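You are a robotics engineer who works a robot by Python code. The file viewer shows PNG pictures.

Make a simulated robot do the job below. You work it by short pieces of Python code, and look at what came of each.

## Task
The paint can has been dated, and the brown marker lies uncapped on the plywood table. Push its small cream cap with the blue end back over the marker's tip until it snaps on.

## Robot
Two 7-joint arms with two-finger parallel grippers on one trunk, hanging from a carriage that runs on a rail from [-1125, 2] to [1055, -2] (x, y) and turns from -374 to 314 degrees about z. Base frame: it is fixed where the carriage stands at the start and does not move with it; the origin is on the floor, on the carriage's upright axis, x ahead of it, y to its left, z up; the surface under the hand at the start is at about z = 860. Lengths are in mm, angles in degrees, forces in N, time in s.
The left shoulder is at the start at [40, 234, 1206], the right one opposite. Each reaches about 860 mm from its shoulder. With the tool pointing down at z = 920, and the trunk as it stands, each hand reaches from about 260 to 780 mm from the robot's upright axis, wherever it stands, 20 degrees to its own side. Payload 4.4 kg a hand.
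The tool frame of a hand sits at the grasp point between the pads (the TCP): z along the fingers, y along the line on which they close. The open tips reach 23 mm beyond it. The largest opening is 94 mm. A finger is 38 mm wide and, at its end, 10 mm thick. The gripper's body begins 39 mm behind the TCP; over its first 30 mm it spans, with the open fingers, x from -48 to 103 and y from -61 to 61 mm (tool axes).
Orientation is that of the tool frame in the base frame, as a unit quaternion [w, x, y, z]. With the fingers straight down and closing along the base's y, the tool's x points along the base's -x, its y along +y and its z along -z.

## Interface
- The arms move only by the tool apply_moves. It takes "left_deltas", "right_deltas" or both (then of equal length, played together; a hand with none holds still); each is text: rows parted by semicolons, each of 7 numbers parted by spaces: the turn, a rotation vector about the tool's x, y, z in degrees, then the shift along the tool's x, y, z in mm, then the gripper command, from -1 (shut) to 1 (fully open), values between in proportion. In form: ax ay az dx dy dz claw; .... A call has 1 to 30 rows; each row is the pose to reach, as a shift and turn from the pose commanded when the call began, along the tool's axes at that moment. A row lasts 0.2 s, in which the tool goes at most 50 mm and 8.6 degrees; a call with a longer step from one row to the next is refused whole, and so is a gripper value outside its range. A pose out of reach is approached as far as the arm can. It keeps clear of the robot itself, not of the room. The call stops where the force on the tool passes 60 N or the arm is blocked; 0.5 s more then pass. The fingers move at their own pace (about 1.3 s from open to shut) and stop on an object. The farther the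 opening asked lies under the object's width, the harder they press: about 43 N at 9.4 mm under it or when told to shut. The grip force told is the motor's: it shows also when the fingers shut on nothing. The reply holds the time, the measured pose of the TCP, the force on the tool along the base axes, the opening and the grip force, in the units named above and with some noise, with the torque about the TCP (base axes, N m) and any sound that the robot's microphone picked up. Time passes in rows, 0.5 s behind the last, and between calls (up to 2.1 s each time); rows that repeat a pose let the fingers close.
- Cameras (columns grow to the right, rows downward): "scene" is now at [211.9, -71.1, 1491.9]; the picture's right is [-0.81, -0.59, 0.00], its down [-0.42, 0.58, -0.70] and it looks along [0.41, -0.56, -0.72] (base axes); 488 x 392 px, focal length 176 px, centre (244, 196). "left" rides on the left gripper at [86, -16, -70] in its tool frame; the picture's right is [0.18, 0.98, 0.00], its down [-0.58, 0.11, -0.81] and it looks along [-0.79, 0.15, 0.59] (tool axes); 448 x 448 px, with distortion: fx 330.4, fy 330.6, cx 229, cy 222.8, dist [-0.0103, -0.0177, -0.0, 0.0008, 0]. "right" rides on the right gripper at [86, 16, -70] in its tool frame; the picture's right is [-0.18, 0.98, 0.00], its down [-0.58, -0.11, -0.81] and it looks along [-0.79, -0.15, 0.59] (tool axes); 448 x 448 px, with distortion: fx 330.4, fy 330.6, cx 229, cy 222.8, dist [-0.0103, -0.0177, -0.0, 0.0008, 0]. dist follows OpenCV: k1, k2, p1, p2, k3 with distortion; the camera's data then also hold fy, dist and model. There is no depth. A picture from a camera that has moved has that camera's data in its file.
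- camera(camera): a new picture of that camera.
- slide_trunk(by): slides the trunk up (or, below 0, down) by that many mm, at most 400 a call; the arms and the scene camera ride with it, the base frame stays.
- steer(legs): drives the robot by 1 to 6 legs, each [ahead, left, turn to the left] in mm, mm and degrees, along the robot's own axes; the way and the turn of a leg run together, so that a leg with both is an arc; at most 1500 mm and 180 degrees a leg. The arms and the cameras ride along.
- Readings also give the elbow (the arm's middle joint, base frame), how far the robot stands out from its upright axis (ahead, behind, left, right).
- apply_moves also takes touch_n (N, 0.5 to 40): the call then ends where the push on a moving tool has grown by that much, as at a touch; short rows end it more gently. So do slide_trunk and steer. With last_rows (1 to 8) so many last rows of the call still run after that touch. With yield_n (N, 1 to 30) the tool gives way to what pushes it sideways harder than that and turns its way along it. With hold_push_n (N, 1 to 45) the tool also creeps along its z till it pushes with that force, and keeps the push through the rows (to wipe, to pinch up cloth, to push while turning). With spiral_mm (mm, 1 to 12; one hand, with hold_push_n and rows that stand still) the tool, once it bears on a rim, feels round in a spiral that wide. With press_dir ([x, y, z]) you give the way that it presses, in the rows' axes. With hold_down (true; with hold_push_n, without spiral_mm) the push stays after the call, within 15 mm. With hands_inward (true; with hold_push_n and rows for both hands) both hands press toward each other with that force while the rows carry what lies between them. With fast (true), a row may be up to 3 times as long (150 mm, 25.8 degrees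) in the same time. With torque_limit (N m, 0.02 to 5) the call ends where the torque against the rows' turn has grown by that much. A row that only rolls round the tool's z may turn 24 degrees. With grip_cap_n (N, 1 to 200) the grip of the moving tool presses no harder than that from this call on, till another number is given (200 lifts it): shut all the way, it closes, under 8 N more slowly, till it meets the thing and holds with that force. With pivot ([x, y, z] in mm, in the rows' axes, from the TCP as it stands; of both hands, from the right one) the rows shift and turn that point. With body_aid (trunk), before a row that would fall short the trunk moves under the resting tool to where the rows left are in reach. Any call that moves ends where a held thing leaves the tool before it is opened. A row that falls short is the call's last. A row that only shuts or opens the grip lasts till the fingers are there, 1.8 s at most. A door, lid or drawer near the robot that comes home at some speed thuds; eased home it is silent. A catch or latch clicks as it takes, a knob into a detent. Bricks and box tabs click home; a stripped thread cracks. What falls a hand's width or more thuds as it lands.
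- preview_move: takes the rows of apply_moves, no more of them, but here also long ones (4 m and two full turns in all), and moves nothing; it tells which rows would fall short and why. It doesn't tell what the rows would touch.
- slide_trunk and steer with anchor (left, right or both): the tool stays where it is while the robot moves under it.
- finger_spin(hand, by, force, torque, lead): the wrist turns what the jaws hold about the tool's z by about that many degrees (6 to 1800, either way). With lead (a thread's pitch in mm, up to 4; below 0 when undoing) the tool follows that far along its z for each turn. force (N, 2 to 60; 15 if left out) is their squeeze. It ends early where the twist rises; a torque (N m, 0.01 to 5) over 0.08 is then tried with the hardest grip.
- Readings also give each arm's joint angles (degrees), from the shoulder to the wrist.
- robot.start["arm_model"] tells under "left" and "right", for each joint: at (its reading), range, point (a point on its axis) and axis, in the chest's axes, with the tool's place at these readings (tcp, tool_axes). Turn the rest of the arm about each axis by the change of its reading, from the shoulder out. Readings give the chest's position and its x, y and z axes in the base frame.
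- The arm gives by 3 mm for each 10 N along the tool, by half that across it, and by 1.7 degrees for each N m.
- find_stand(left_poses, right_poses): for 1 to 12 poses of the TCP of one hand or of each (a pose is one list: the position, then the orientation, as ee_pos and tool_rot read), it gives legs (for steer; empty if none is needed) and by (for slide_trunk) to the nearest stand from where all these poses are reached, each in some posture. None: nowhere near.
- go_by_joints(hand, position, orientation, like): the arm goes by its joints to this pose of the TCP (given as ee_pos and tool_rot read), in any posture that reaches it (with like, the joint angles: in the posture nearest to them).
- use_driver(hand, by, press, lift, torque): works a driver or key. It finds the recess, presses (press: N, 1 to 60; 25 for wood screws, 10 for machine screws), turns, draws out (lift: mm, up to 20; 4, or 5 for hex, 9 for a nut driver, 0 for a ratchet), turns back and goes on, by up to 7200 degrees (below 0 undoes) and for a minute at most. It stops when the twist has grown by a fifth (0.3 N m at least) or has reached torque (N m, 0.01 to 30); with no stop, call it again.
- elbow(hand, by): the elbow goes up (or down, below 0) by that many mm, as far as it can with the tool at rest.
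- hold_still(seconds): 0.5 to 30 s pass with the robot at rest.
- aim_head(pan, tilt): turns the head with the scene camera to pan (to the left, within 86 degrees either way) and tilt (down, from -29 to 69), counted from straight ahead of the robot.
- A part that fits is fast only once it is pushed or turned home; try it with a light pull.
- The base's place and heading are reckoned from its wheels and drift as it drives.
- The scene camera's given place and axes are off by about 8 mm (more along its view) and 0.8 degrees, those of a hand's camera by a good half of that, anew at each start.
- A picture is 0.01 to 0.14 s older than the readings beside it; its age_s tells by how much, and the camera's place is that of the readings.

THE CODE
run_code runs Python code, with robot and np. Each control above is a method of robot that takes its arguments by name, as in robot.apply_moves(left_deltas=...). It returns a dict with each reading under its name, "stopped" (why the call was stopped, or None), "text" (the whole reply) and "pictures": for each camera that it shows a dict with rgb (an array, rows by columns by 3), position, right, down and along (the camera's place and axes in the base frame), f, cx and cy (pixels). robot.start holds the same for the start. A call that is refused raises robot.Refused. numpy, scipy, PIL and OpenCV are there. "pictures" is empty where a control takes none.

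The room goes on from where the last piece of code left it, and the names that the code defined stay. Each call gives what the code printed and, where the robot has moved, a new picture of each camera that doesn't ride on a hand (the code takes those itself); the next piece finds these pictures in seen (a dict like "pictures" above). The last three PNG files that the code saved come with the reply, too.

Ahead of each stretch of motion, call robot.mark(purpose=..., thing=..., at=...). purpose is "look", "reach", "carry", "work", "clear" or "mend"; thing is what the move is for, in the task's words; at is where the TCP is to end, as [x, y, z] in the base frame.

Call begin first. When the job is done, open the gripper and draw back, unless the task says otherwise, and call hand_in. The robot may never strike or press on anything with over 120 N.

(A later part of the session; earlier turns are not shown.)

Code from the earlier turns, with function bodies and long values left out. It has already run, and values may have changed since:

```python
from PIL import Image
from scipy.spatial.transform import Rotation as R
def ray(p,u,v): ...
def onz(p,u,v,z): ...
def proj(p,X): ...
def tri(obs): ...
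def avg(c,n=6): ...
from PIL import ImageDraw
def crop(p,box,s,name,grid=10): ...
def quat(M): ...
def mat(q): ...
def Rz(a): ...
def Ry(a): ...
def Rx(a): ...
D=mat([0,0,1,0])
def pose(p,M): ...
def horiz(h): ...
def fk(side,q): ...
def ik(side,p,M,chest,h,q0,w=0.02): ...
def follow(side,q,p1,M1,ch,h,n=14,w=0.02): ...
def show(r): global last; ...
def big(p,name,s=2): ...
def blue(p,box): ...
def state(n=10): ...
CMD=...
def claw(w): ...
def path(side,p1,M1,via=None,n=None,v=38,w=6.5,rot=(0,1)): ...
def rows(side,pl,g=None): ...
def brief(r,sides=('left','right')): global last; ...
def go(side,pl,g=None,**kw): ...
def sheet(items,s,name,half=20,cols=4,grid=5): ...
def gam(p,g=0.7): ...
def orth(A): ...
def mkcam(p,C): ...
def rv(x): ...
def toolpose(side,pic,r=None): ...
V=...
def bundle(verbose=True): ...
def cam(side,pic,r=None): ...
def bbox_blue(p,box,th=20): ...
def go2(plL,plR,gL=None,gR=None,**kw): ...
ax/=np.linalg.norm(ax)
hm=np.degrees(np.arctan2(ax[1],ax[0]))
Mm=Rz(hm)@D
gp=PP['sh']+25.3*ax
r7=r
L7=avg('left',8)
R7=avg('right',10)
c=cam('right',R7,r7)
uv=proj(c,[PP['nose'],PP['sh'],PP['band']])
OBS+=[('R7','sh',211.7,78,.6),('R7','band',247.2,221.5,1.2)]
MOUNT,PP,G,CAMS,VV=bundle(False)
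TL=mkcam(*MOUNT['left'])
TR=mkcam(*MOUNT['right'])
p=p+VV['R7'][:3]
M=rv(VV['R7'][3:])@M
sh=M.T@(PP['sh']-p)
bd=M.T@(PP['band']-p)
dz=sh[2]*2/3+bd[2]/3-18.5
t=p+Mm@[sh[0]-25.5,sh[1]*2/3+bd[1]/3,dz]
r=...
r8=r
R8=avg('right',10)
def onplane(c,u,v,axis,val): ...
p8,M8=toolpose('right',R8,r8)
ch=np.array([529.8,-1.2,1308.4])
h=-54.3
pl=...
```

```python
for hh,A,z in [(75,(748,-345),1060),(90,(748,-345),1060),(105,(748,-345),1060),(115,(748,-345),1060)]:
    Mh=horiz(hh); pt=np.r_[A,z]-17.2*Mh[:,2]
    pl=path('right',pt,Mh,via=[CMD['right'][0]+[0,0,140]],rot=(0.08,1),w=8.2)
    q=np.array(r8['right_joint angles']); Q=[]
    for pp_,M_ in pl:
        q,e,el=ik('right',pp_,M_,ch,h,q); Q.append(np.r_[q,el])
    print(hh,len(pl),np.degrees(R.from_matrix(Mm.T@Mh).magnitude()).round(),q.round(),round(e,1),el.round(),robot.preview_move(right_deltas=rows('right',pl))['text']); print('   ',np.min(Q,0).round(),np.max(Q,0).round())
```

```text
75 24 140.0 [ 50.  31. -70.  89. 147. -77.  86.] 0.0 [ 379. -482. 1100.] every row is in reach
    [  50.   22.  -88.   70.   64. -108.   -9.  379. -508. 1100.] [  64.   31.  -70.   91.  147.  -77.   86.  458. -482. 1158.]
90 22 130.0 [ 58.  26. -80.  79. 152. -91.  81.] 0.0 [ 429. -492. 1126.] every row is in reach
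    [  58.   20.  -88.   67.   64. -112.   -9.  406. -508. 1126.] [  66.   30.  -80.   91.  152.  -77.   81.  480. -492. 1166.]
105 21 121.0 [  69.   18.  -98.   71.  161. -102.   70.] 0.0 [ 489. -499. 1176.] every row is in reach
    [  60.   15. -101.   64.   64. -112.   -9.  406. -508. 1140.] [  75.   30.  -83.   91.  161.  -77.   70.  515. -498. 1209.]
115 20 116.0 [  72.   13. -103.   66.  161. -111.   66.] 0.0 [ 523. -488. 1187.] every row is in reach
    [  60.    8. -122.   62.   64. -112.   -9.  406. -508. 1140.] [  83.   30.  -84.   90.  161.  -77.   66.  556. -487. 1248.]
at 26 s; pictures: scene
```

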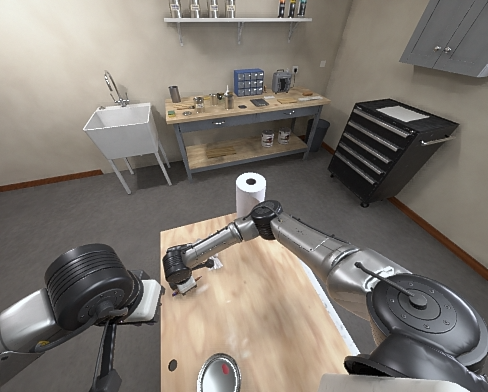

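```python
Mh=horiz(80); CMD['right']=((p8+CMD['right'][0])/2,Mm)
pt=np.r_[748.6,-340,1068]-17.2*Mh[:,2]
pl=path('right',pt,Mh,via=[CMD['right'][0]+[0,0,140]],rot=(0.08,1),w=8.2)
for p_,M_ in pl[::2]: print(p_.round(),'rear',(p_+M_@[-66,0,17]).round(),'tip',(p_+M_@[57,0,17]).round(),'cam',(p_+M_@[86,16,-72]).round(),'box',(p_+M_@[-75,0,-70]).round())
pr=robot.preview_move(right_deltas=rows('right',pl))['text']; print(pr)
if pr.startswith('every'):
    robot.mark(purpose='carry',thing='brown marker',at=[float(x) for x in pt])
    r=go('right',pl); r9=r
    L9=avg('left',10); R9=avg('right',10); big(L9,'a.png'); big(R9,'b.png')
```

```text
[ 721. -489.  889.] rear [ 784. -469.  872.] tip [ 666. -505.  872.] cam [ 634. -499.  961.] box [ 792. -467.  959.]
[ 721. -488.  905.] rear [ 784. -469.  888.] tip [ 666. -505.  888.] cam [ 634. -498.  977.] box [ 793. -466.  975.]
[ 721. -486.  924.] rear [ 784. -472.  902.] tip [ 664. -494.  912.] cam [ 642. -492. 1005.] box [ 802. -480.  987.]
[ 722. -481.  946.] rear [ 783. -474.  916.] tip [ 663. -479.  941.] cam [ 653. -487. 1035.] box [ 810. -495.  997.]
[ 724. -473.  968.] rear [ 780. -472.  930.] tip [ 665. -462.  973.] cam [ 667. -481. 1066.] box [ 814. -507. 1003.]
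[ 726. -462.  989.] rear [ 776. -465.  943.] tip [ 672. -443. 1005.] cam [ 683. -475. 1094.] box [ 812. -516. 1005.]
[ 728. -448. 1009.] rear [ 770. -452.  955.] tip [ 682. -423. 1036.] cam [ 699. -469. 1116.] box [ 805. -517. 1003.]
[ 731. -432. 1026.] rear [ 764. -434.  966.] tip [ 695. -403. 1063.] cam [ 715. -463. 1134.] box [ 792. -510. 1000.]
[ 735. -413. 1040.] rear [ 758. -413.  976.] tip [ 709. -385. 1086.] cam [ 727. -457. 1145.] box [ 777. -496.  996.]
[ 738. -395. 1052.] rear [ 754. -389.  986.] tip [ 723. -369. 1103.] cam [ 737. -449. 1151.] box [ 762. -476.  994.]
[ 742. -377. 1060.] rear [ 751. -367.  994.] tip [ 735. -355. 1115.] cam [ 744. -441. 1154.] box [ 748. -454.  993.]
[ 745. -363. 1066.] rear [ 749. -348. 1000.] tip [ 745. -344. 1123.] cam [ 748. -434. 1154.] box [ 737. -434.  993.]
every row is in reach
stopped: None
   time_s: 31.2
   left_ee_pos: [748.4, -340.0, 1195.7]
   left_tool_rot: [0.0, 0.793, 0.609, 0.0]
   left_force: [1.0, 0.6, -0.3]
   left_wrist_torque: [-0.01, 0.02, -0.02]
   left_width: 13.4
   left_grasp_force: 43.2
   left_joint angles: [94.3, 15.9, -86.2, 111.8, -84.4, 93.0, -134.4]
   left_elbow: [1015.6, -154.4, 1337.6]
   right_ee_pos: [743.5, -357.5, 1066.4]
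   right_tool_rot: [-0.454, 0.542, 0.456, 0.541]
   right_force: [-0.4, 0.6, 0.4]
   right_wrist_torque: [0.03, -0.01, -0.01]
   right_width: 10.9
   right_grasp_force: 43.3
   right_joint angles: [51.4, 29.4, -70.9, 87.2, 147.5, -81.2, 86.5]
   right_elbow: [391.6, -484.9, 1105.3]
   right joints allow a turn about the tool's z of: [100.0, -280.0]
   chest position: [529.8, -1.2, 1308.2]
at 31 s; pictures: scene, a.png, b.png
```

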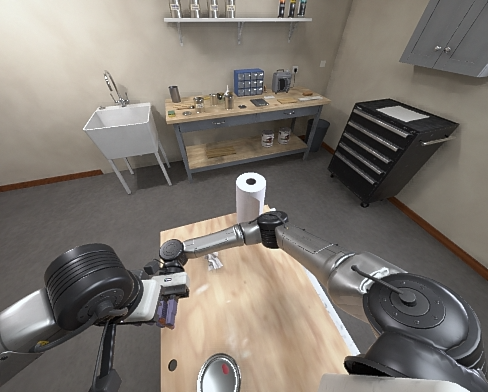

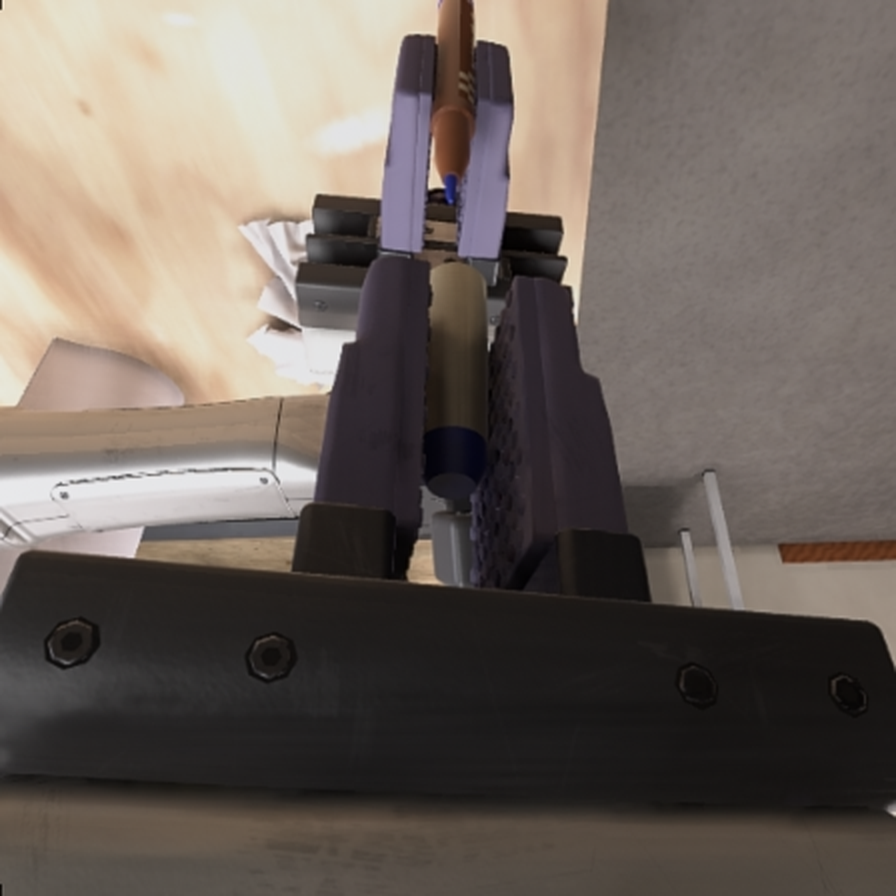

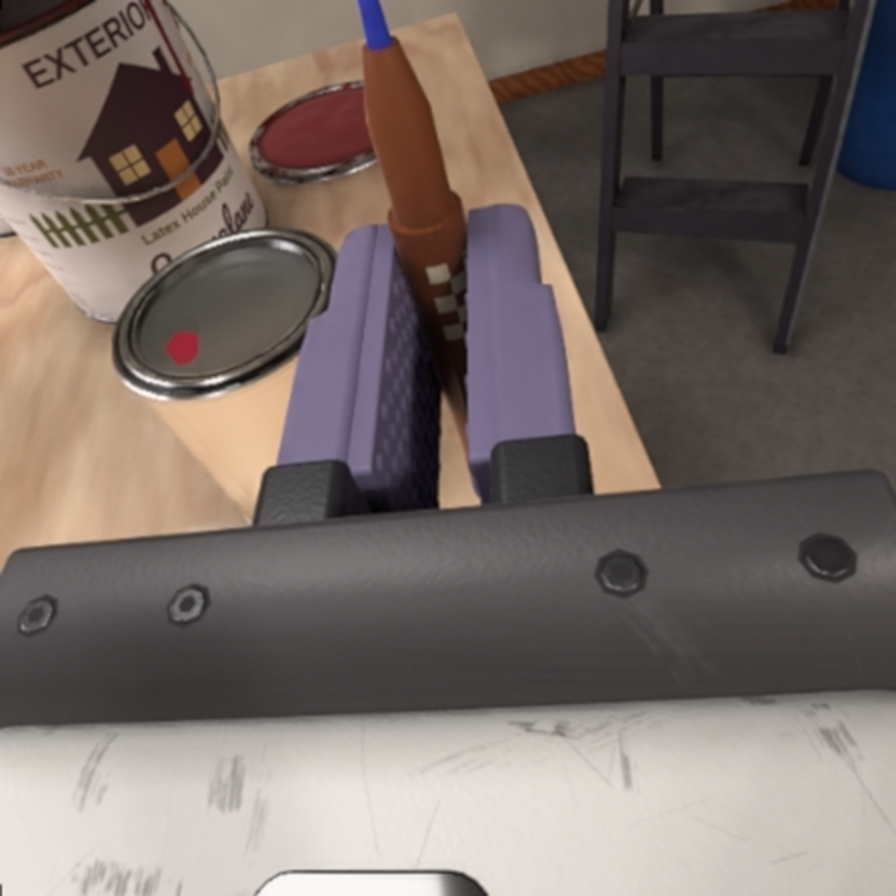

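```python
pL,ML=toolpose('left',L9,r9); pR,MR=toolpose('right',R9,r9)
feat={'tip':[57.5,0,17],'nose':[48.7,0,17.1],'sh':[23.7,0,17.2],'f++':[18.2,6.2,22.8],'f+-':[18.2,-6.2,22.8],'f-+':[-18.2,6.2,22.8],'f--':[-18.2,-6.2,22.8]}
for n,x in feat.items():
    X=ML.T@(pR+MR@x-pL); print(n,X,proj(TL,X))
print('marker axis in left',(ML.T@MR[:,0]).round(4).tolist())
im=crop(gam(L9),(190,10,265,160),7,'a.png',5)
# cap mouth ring and top ring overlays
d=ImageDraw.Draw(im); th=np.linspace(0,2*np.pi,40)
def ring(c,r): return np.array(c)+r*np.stack([np.cos(th),np.sin(th),0*th],1)
for u,v in proj(TL,ring([0,0,39.8],6.9)): d.point(((u-190+.5)*7,(v-10+.5)*7),fill=(255,0,0)); d.ellipse([(u-190+.5)*7-1,(v-10+.5)*7-1,(u-190+.5)*7+1,(v-10+.5)*7+1],fill=(255,0,0))
for n,x in feat.items():
    u,v=proj(TL,ML.T@(pR+MR@x-pL))[0]; d.ellipse([(u-190+.5)*7-2,(v-10+.5)*7-2,(u-190+.5)*7+2,(v-10+.5)*7+2],fill=(0,255,255))
im.save('a.png')
crop(gam(L9),(205,70,247,112),18,'b.png',5)
print('cap top',onplane(TL,225.2,242.6,2,-8.8))
```

```text
tip [-1.41 -1.58 72.54] [[223.59  98.87]]
nose [-1.34 -1.58 81.34] [[223.91  88.38]]
sh [ -1.31  -1.54 106.34] [[224.69  62.33]]
f++ [  4.79   4.16 111.84] [[237.29  48.18]]
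f+- [  3.72  -8.2  111.86] [[214.28  45.73]]
f-+ [  4.68   4.22 148.24] [[236.81  19.15]]
f-- [  3.61  -8.14 148.26] [[216.36  16.85]]
marker axis in left [0.0029, -0.0016, -1.0]
cap top [-1.48  0.26 -8.8 ]
at 31 s; pictures: a.png, b.png
```

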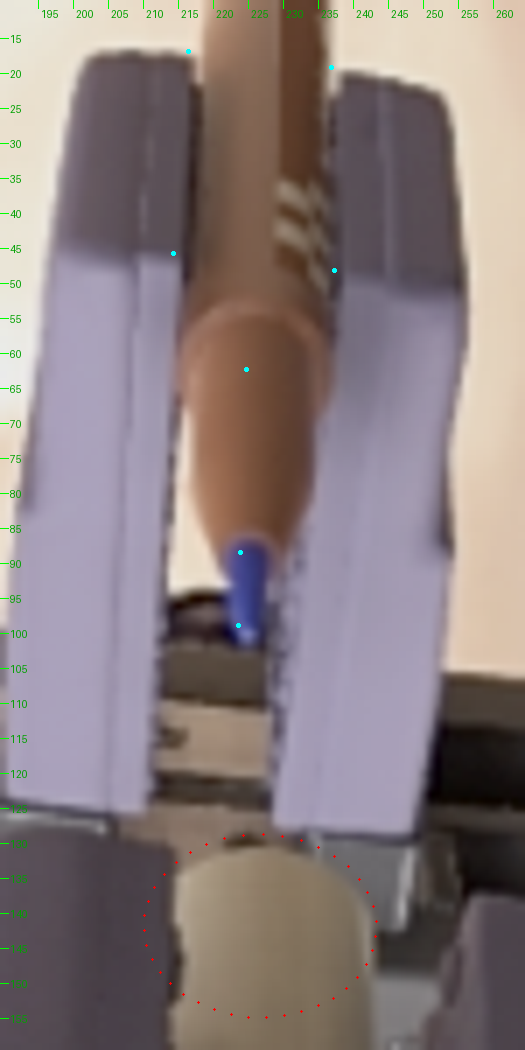

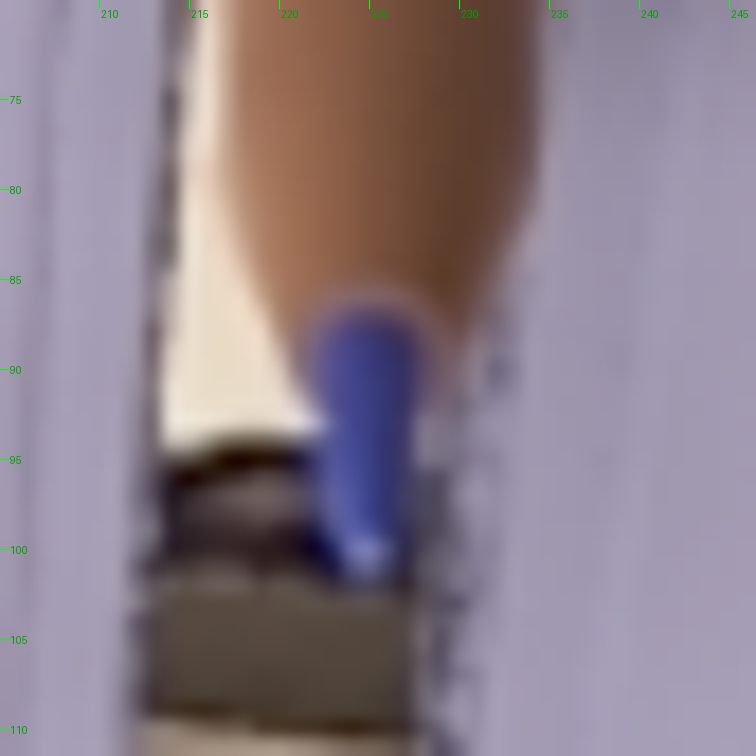

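```python
c=CAMS['L3']; d=ray(c,231,152.7); t=np.dot((PP['capbase']-c['position'])[:2],d[:2])/np.dot(d[:2],d[:2]); ztop=(c['position']+d*t)[2]; print('cap height',ztop-G[3],onplane(TL,225.2,242.6,2,39.8-(ztop-G[3])))
def rel(side,steps,g=None,**kw):
    p,M=CMD[side]; return go(side,[(p+M@np.array(s,float),M) for s in steps],g,**kw)
CMD['left']=(pL,ML); CMD['right']=(pR,MR)
robot.mark(purpose='carry',thing='cream cap',at=[float(x) for x in pL+ML@[-1.3,-1.2,28]])
r=rel('left',[[-.4,-.4,7],[-1,-.9,17],[-1.3,-1.2,24.5],[-1.3,-1.2,28]]); r10=r
def look(r):
    L=avg('left',10); Rr=avg('right',10)
    pL,ML=toolpose('left',L,r); pR,MR=toolpose('right',Rr,r)
    im=crop(gam(L),(190,50,265,170),8,'a.png',5); d=ImageDraw.Draw(im)
    for n,x in feat.items():
        X=ML.T@(pR+MR@x-pL); u,v=proj(TL,X)[0]; print(n,X,round(u,1),round(v,1)); d.ellipse([(u-190+.5)*8-2,(v-50+.5)*8-2,(u-190+.5)*8+2,(v-50+.5)*8+2],fill=(0,255,255))
    im.save('a.png')
    print('axis',(ML.T@MR[:,0]).round(4).tolist(),'mouth in right',MR.T@(pL+ML@[-.6,.2,39.8]-pR))
    im=crop(gam(Rr),(150,0,270,130),8,'b.png',10); d=ImageDraw.Draw(im)
    for u,v in proj(TR,(pL+ring([-.6,.2,39.8],6.9)@ML.T-pR)@MR): d.ellipse([(u-150+.5)*8-1,(v+.5)*8-1,(u-150+.5)*8+1,(v+.5)*8+1],fill=(255,0,0))
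    im.save('b.png')
    Image.fromarray(np.hstack([L['rgb'],Rr['rgb']])).save('c.png')
    return L,Rr
L10,R10=look(r)
```

```text
cap height 49.85597371820734 [  0.43  -0.07 -10.06]
stopped: None
   time_s: 32.5
   left_ee_pos: [747.5, -340.3, 1166.4]
   left_tool_rot: [0.0, 0.793, 0.609, 0.0]
   left_force: [-0.7, -1.4, -0.1]
   left_wrist_torque: [0.0, -0.02, -0.03]
   left_width: 13.4
   left_grasp_force: 42.7
   left_joint angles: [91.8, 15.7, -88.3, 112.0, -87.6, 91.3, -134.2]
   left_elbow: [1014.0, -154.9, 1321.2]
   right_ee_pos: [744.8, -358.2, 1066.0]
   right_tool_rot: [-0.452, 0.543, 0.457, 0.541]
   right_force: [-0.3, 0.6, -0.4]
   right_wrist_torque: [0.01, 0.03, 0.0]
   right_width: 10.9
   right_grasp_force: 43.0
   right_joint angles: [51.6, 29.3, -70.9, 87.1, 147.5, -81.3, 86.4]
   right_elbow: [394.8, -484.2, 1102.9]
   left joints allow a turn about the tool's z of: [30.0, -350.0]
   chest position: [529.8, -1.2, 1308.1]
tip [-0.81  0.29 43.42] 227.1 138.3
nose [-0.77  0.32 52.22] 227.4 125.2
sh [-0.82  0.43 77.22] 228.0 92.9
f++ [ 5.25  6.15 82.73] 242.1 77.3
f+- [ 4.19 -6.2  82.78] 216.5 74.7
f-+ [  5.03   6.32 119.13] 241.1 42.1
f-- [  3.96  -6.03 119.18] 218.7 39.6
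axis [0.0062, -0.0046, -1.0] mouth in right [61.12 -0.06 17.2 ]
at 32 s; pictures: scene, a.png, b.png, c.png
```

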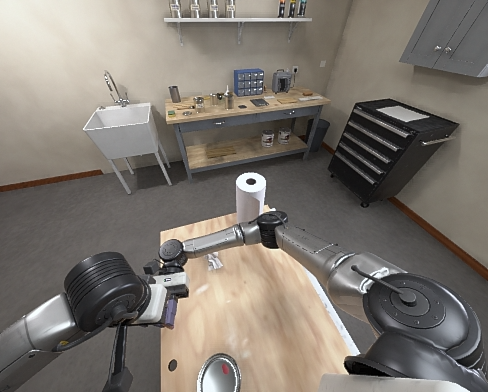

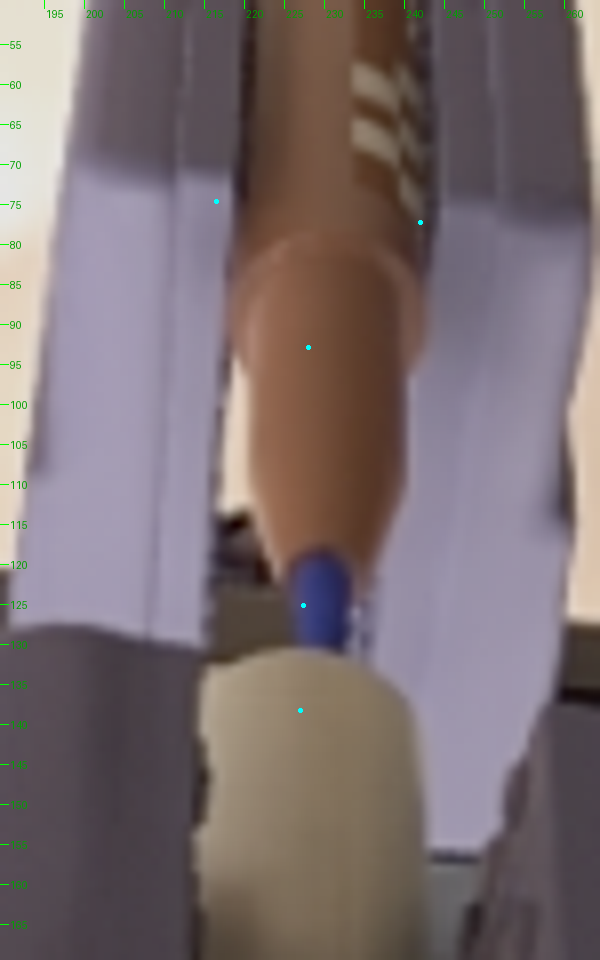

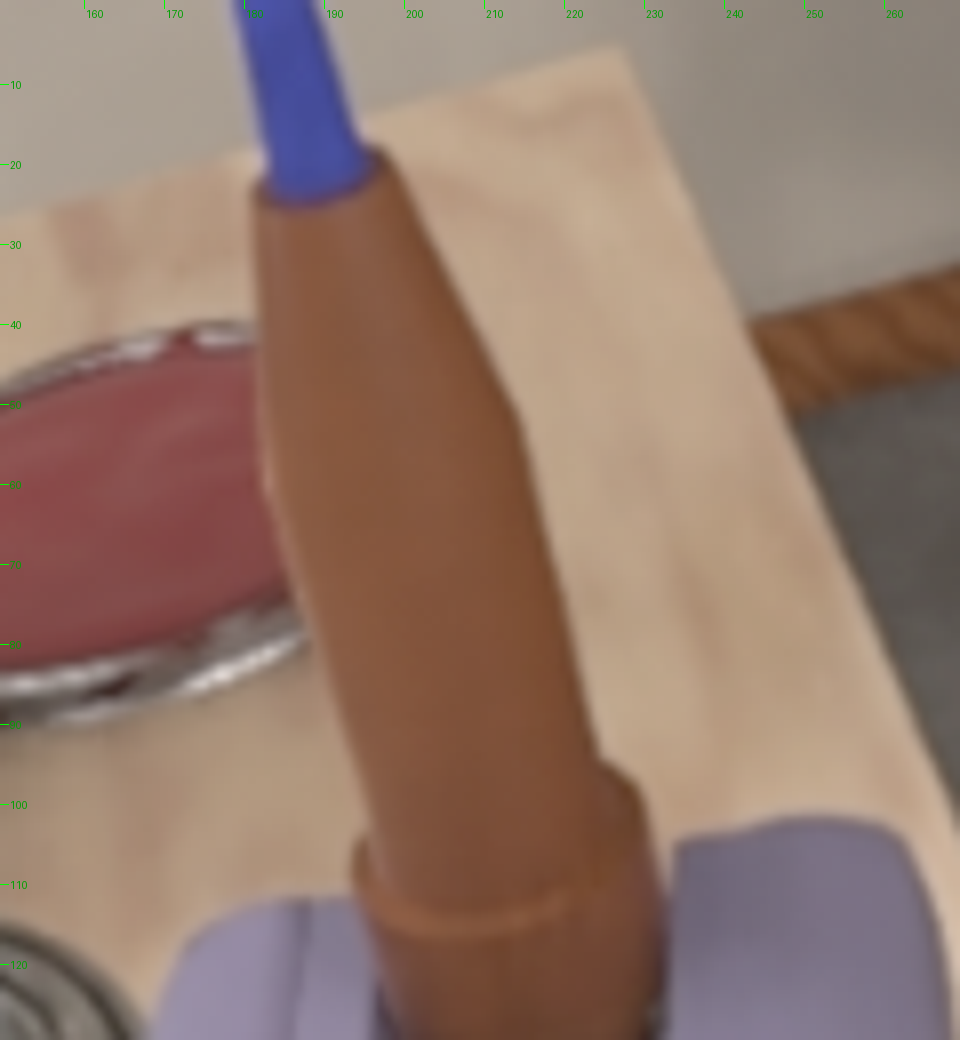

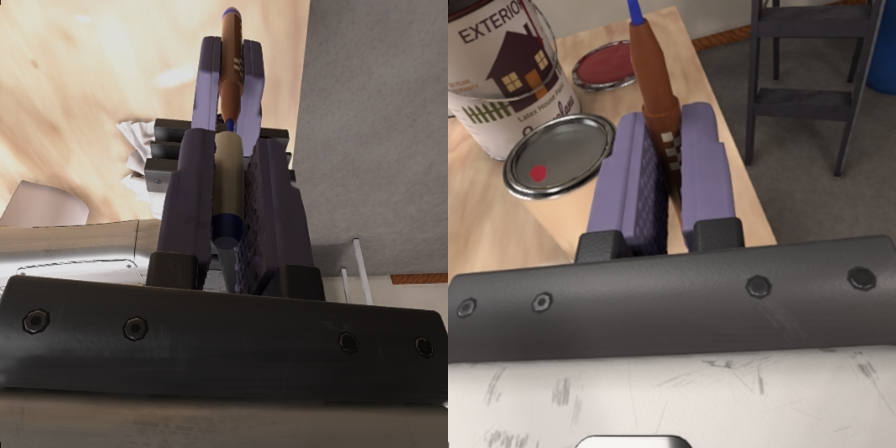

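```python
print(onplane(TL,229.6,121.6,2,52.2),onplane(TL,230.4,89.3,2,77.2))
robot.mark(purpose='work',thing='cream cap onto the marker tip',at=[747.5,-340,1129])
r=rel('left',[[.7,.6,4],[.8,.7,9],[.8,.7,14]],touch_n=4); r11=r
L11,R11=look(r)
```

```text
[ 1.27  0.93 52.2 ] [ 1.29  1.19 77.2 ]
stopped: None
   time_s: 33.5
   left_ee_pos: [749.1, -338.8, 1152.4]
   left_tool_rot: [0.0, 0.793, 0.609, 0.0]
   left_force: [0.2, -0.1, -0.3]
   left_wrist_torque: [-0.04, 0.03, 0.02]
   left_width: 13.4
   left_grasp_force: 43.2
   left_joint angles: [90.6, 16.0, -89.4, 112.5, -89.3, 90.5, -134.1]
   left_elbow: [1013.5, -153.5, 1313.6]
   right_ee_pos: [744.8, -358.1, 1065.9]
   right_tool_rot: [-0.453, 0.542, 0.456, 0.541]
   right_force: [0.5, 0.3, 0.2]
   right_wrist_torque: [-0.01, 0.0, 0.0]
   right_width: 10.9
   right_grasp_force: 43.4
   right_joint angles: [51.5, 29.3, -70.9, 87.1, 147.5, -81.3, 86.4]
   right_elbow: [394.8, -484.2, 1102.9]
   left joints allow a turn about the tool's z of: [30.0, -310.0]
   chest position: [529.9, -1.2, 1308.1]
tip [-2.73 -0.35 28.48] 224.3 166.1
nose [-2.67 -0.33 37.28] 224.7 151.1
sh [-2.68 -0.26 62.28] 225.6 114.6
f++ [ 3.41  5.45 67.79] 240.3 98.3
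f+- [ 2.34 -6.91 67.82] 213.4 95.7
f-+ [  3.25   5.56 104.19] 239.4 58.6
f-- [  2.18  -6.8  104.22] 216.0 56.2
axis [0.0045, -0.003, -1.0] mouth in right [46.19  0.7  19.13]
at 34 s; pictures: scene, a.png, b.png, c.png
```

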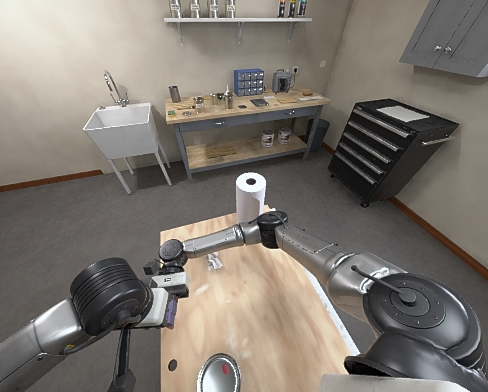

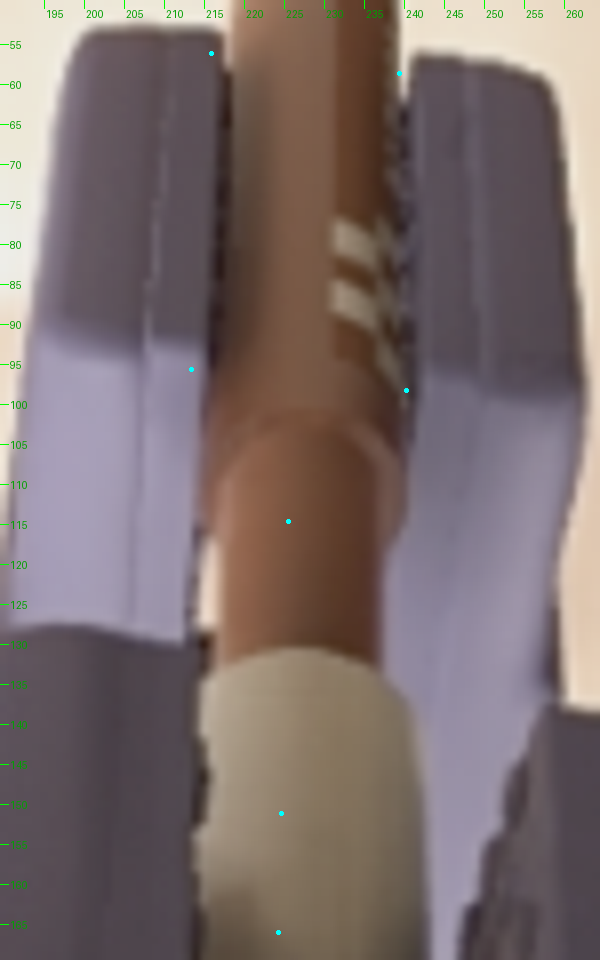

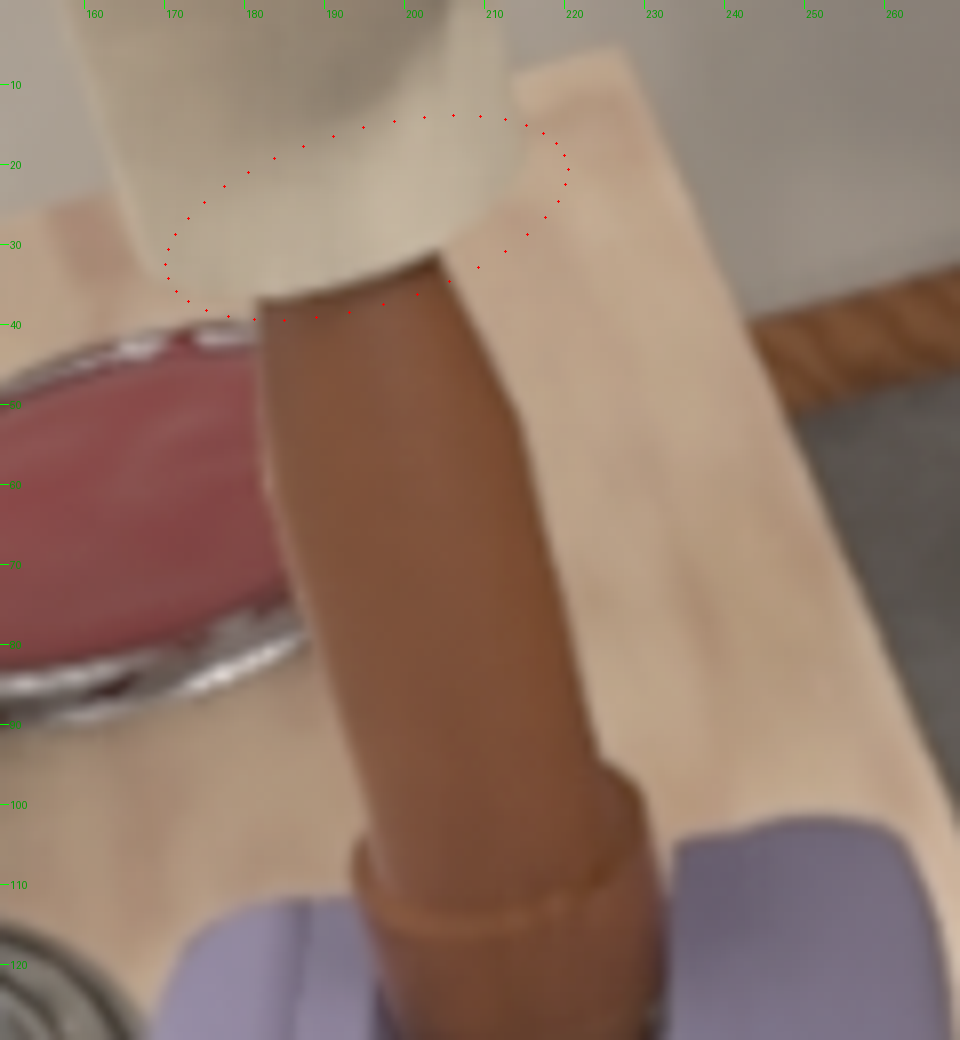

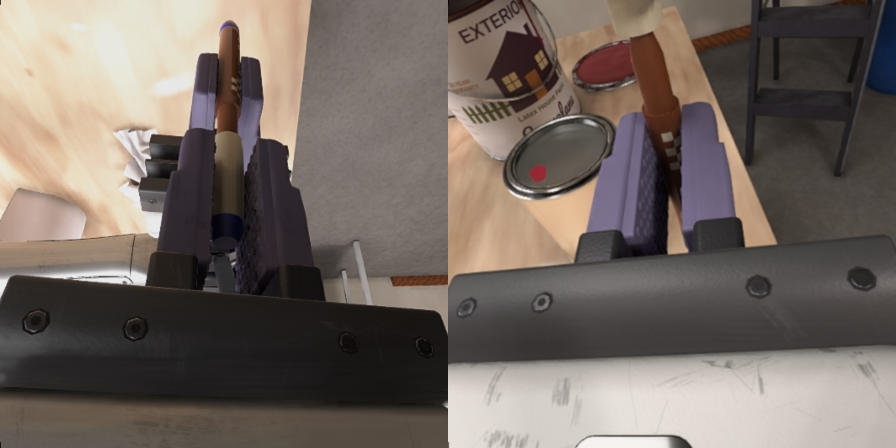

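```python
print(onplane(TL,227.2,111.5,2,63.4),onplane(TR,190.5,24.5,2,18))
r=rel('left',[[-.4,0,z] for z in (3,6,9,12,15,17.5,19.5,21,22.5,23.5)],touch_n=5); r12=r
L12,R12=look(r)
```

```text
[-1.65  0.31 63.4 ] [47.28 -0.18 18.  ]
stopped: None
   time_s: 35.7
   left_ee_pos: [748.3, -340.2, 1129.3]
   left_tool_rot: [0.001, 0.793, 0.609, 0.0]
   left_force: [-0.8, -0.8, 0.9]
   left_wrist_torque: [-0.04, 0.01, 0.04]
   left_width: 13.3
   left_grasp_force: 42.3
   left_joint angles: [88.6, 16.0, -91.1, 112.5, -91.9, 89.1, -134.1]
   left_elbow: [1018.2, -154.9, 1298.4]
   right_ee_pos: [745.5, -357.3, 1065.6]
   right_tool_rot: [-0.452, 0.543, 0.458, 0.54]
   right_force: [0.7, 2.0, -1.8]
   right_wrist_torque: [-0.07, 0.02, 0.01]
   right_width: 10.9
   right_grasp_force: 42.5
   right_joint angles: [51.6, 29.3, -71.0, 87.1, 147.4, -81.1, 86.5]
   right_elbow: [394.8, -484.2, 1102.9]
   left joints allow a turn about the tool's z of: [30.0, -310.0]
   chest position: [529.8, -1.2, 1308.1]
tip [-0.43 -0.74  6.47] 223.5 204.7
nose [-0.39 -0.72 15.27] 223.9 186.4
sh [-0.44 -0.64 40.27] 225.0 142.2
f++ [ 5.64  5.07 45.78] 241.3 124.2
f+- [ 4.56 -7.28 45.82] 211.5 121.5
f-+ [ 5.42  5.2  82.18] 240.2 77.3
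f-- [ 4.34 -7.15 82.22] 214.6 74.7
axis [0.0062, -0.0036, -1.0] mouth in right [24.16  0.82 16.97]
at 36 s; pictures: scene, a.png, b.png, c.png
```

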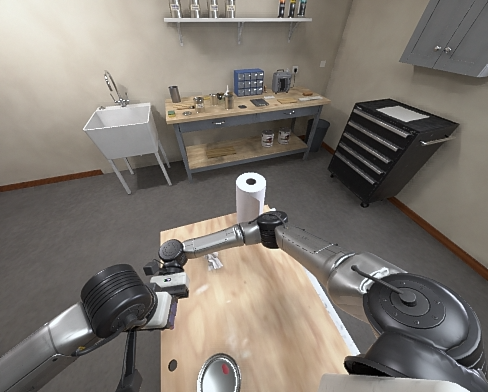

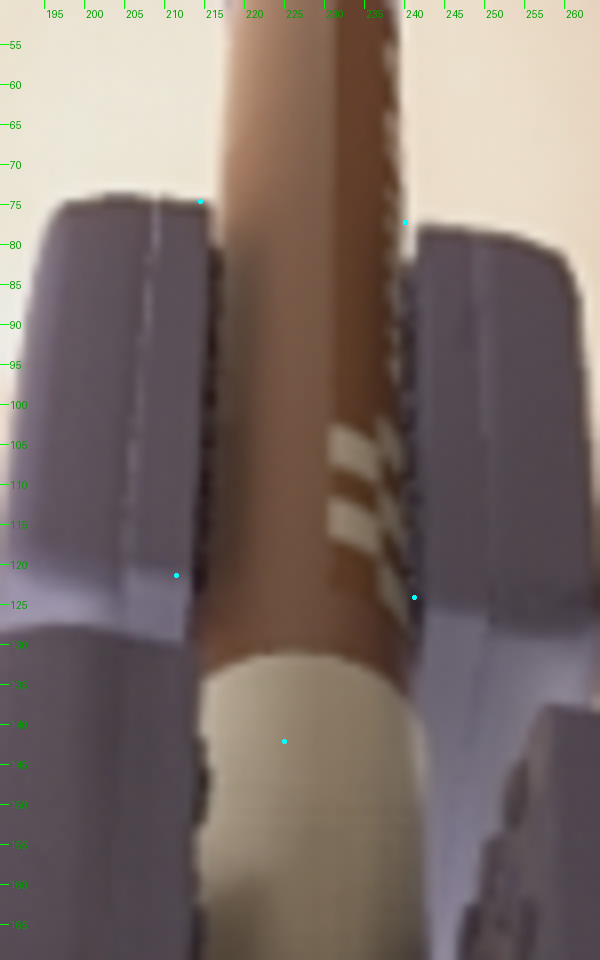

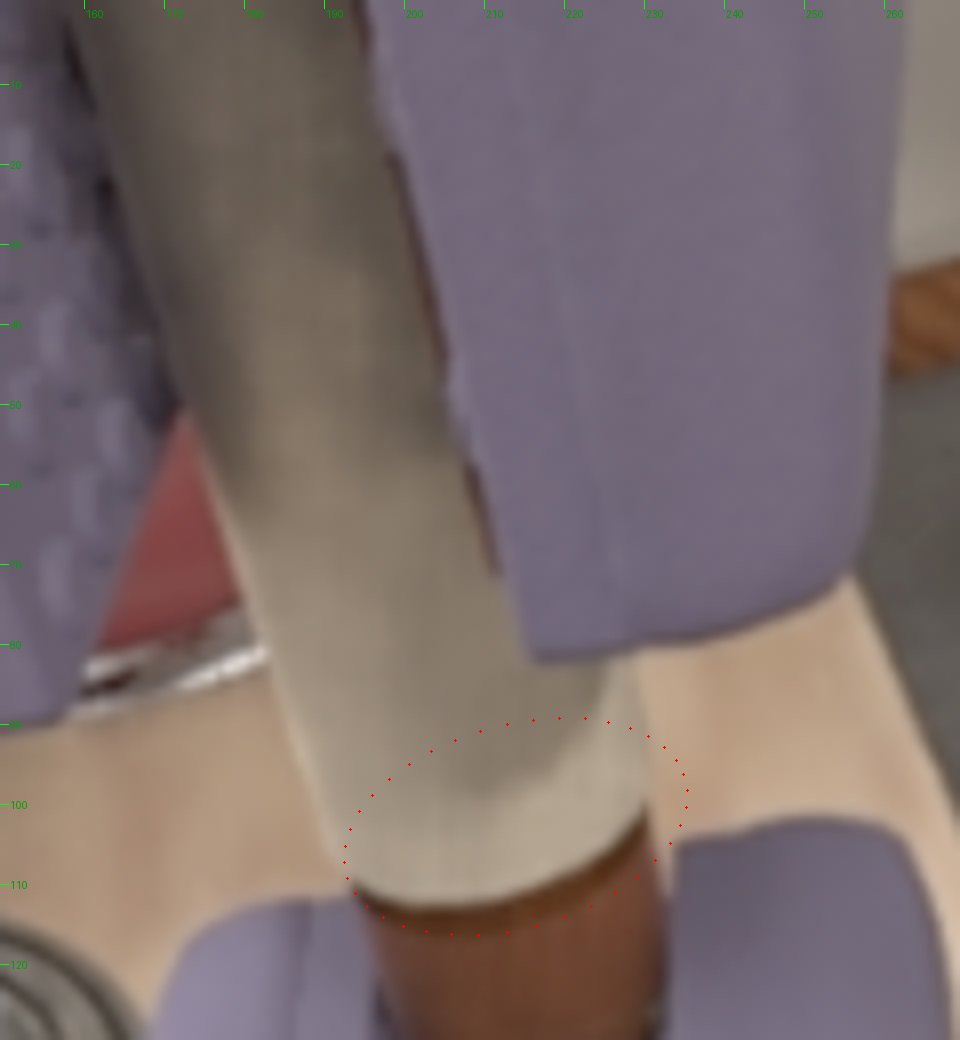

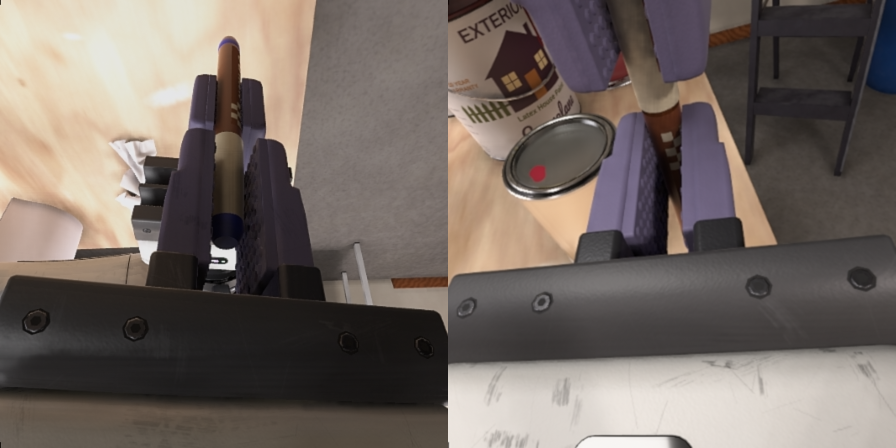

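```python
robot.mark(purpose='work',thing='cream cap onto the marker tip',at=[748.3,-340.2,1124])
r=rel('left',[[0,0,z] for z in (1.2,2.4,3.6,4.8,6,7,8)],touch_n=25); r13=r
L13,R13=look(r)
```

```text
stopped: None
   time_s: 37.4
   left_ee_pos: [748.6, -340.9, 1126.2]
   left_tool_rot: [0.001, 0.793, 0.609, -0.001]
   left_force: [-0.6, 0.0, 13.5]
   left_wrist_torque: [-0.01, 0.0, 0.04]
   left_width: 13.2
   left_grasp_force: 43.1
   left_joint angles: [88.3, 15.8, -91.3, 112.2, -92.4, 88.9, -134.1]
   left_elbow: [1017.6, -154.8, 1293.7]
   right_ee_pos: [744.8, -358.4, 1063.1]
   right_tool_rot: [-0.451, 0.545, 0.457, 0.539]
   right_force: [-0.8, 0.3, -13.2]
   right_wrist_torque: [-0.26, 0.05, -0.06]
   right_width: 10.9
   right_grasp_force: 43.0
   right_joint angles: [51.4, 29.3, -71.0, 87.0, 147.2, -81.1, 86.3]
   right_elbow: [394.2, -483.6, 1102.8]
   left joints allow a turn about the tool's z of: [30.0, -310.0]
   chest position: [529.8, -1.3, 1308.1]
   heard: snap
tip [-0.54  0.35  6.17] 226.4 205.9
nose [-0.51  0.36 14.97] 226.7 187.6
sh [-0.59  0.42 39.97] 227.4 143.3
f++ [ 5.46  6.15 45.5 ] 243.7 125.4
f+- [ 4.43 -6.21 45.52] 214.0 122.6
f-+ [ 5.2   6.24 81.9 ] 242.2 78.4
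f-- [ 4.17 -6.12 81.92] 216.6 75.7
axis [0.0073, -0.0026, -1.0] mouth in right [23.87 -0.22 17.21]
at 37 s; pictures: scene, a.png, b.png, c.png
```

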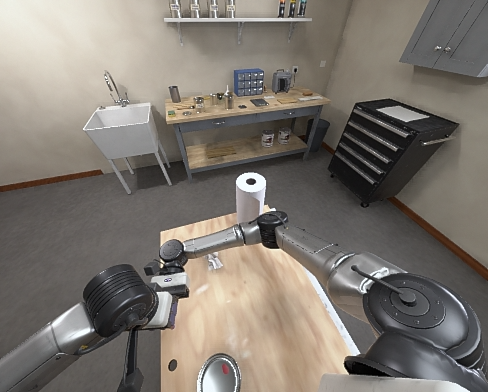

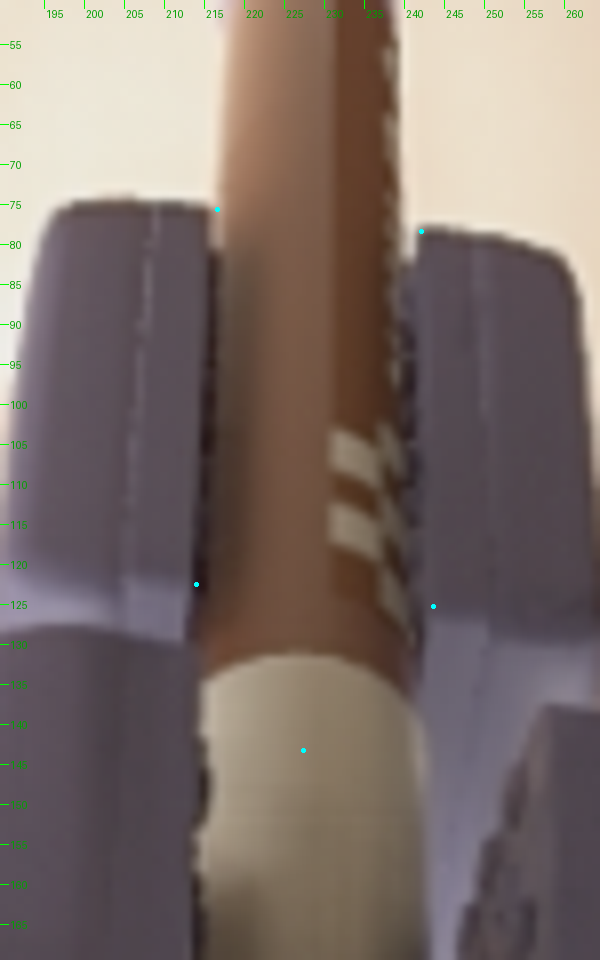

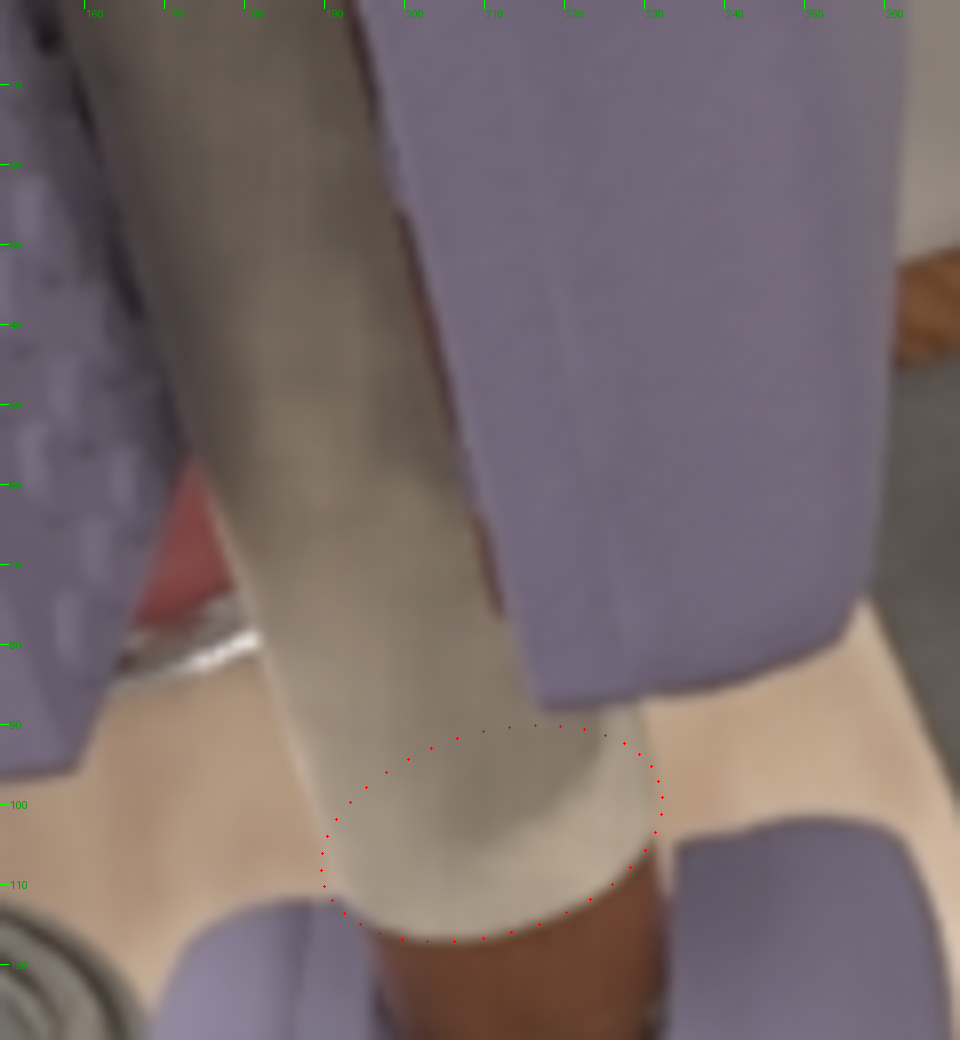

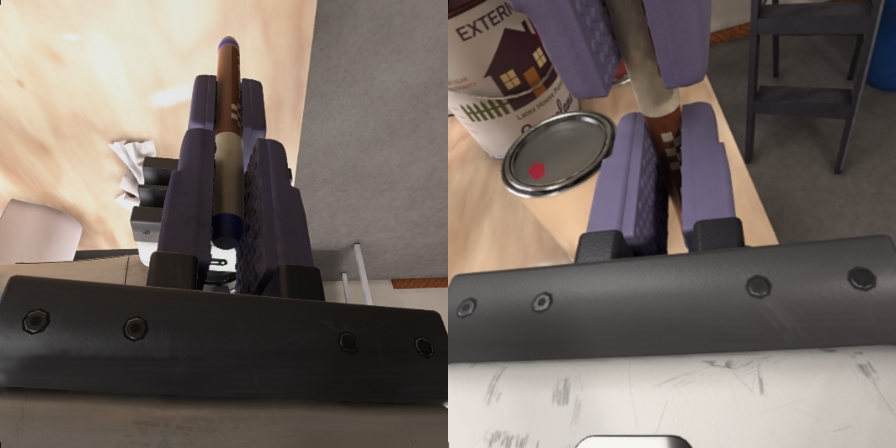

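```python
robot.mark(purpose='work',thing='cream cap (light pull to check)',at=[748.5,-340.5,1130])
r=rel('left',[[0,0,-2],[0,0,-4]])
f=(r['left_force'][2]-r['right_force'][2])/2; k=(13.35-f)/4; print('force',f,'k',k)
if f>0:
    dz=min((f+2.6)/max(k,1.9),4.8); print(dz)
    r=rel('left',[[0,0,-dz/2],[0,0,-dz],[0,0,-dz],[0,0,-dz]])
r14=r
L14,R14=look(r)
```

```text
stopped: None
   time_s: 38.0
   left_ee_pos: [747.3, -339.6, 1126.8]
   left_tool_rot: [0.001, 0.792, 0.61, -0.001]
   left_force: [-0.7, -0.9, 9.8]
   left_wrist_torque: [-0.02, 0.04, 0.05]
   left_width: 13.2
   left_grasp_force: 42.7
   left_joint angles: [88.4, 16.0, -91.2, 112.4, -92.2, 88.9, -134.1]
   left_elbow: [1018.6, -152.5, 1297.7]
   right_ee_pos: [744.7, -358.0, 1066.0]
   right_tool_rot: [-0.452, 0.544, 0.456, 0.541]
   right_force: [-0.2, 0.8, -8.9]
   right_wrist_torque: [-0.18, 0.09, -0.05]
   right_width: 10.9
   right_grasp_force: 43.4
   right_joint angles: [51.5, 29.3, -71.0, 87.1, 147.3, -81.0, 86.5]
   right_elbow: [391.4, -483.1, 1102.1]
   left joints allow a turn about the tool's z of: [30.0, -310.0]
   chest position: [529.8, -1.2, 1308.1]
force 9.350000000000001 k 0.9999999999999996
4.8
stopped: None
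   time_s: 38.9
   left_ee_pos: [749.0, -340.2, 1130.2]
   left_tool_rot: [-0.001, 0.793, 0.61, 0.0]
   left_force: [-2.6, -1.0, 0.6]
   left_mean force: [-1.61, -1.23, 0.91]
   left_wrist_torque: [0.01, 0.04, 0.05]
   left_width: 13.2
   left_grasp_force: 43.0
   left_joint angles: [88.6, 15.9, -91.0, 112.1, -91.8, 89.1, -134.3]
   left_elbow: [1018.3, -150.8, 1297.0]
   right_ee_pos: [745.3, -357.4, 1066.5]
   right_tool_rot: [-0.452, 0.543, 0.454, 0.542]
   right_force: [2.0, 1.3, -1.0]
   right_mean force: [1.79, 1.29, -1.07]
   right_wrist_torque: [-0.04, 0.13, -0.1]
   right_width: 10.9
   right_grasp_force: 42.9
   right_joint angles: [51.5, 29.3, -70.8, 87.2, 147.6, -81.0, 86.6]
   right_elbow: [391.4, -483.1, 1102.1]
   left joints allow a turn about the tool's z of: [30.0, -310.0]
   chest position: [529.8, -1.2, 1308.1]
tip [-1.04 -0.06  6.21] 225.1 206.6
nose [-0.96 -0.03 15.01] 225.5 188.2
sh [-0.93  0.06 40.01] 226.4 143.7
f++ [ 5.14  5.81 45.5 ] 242.8 125.9
f+- [ 4.14 -6.55 45.55] 213.1 123.0
f-+ [ 5.04  5.96 81.9 ] 241.6 78.6
f-- [ 4.04 -6.4  81.95] 216.0 75.8
axis [0.0026, -0.0041, -1.0] mouth in right [23.91  0.17 17.52]
at 39 s; pictures: scene, a.png, b.png, c.png
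```

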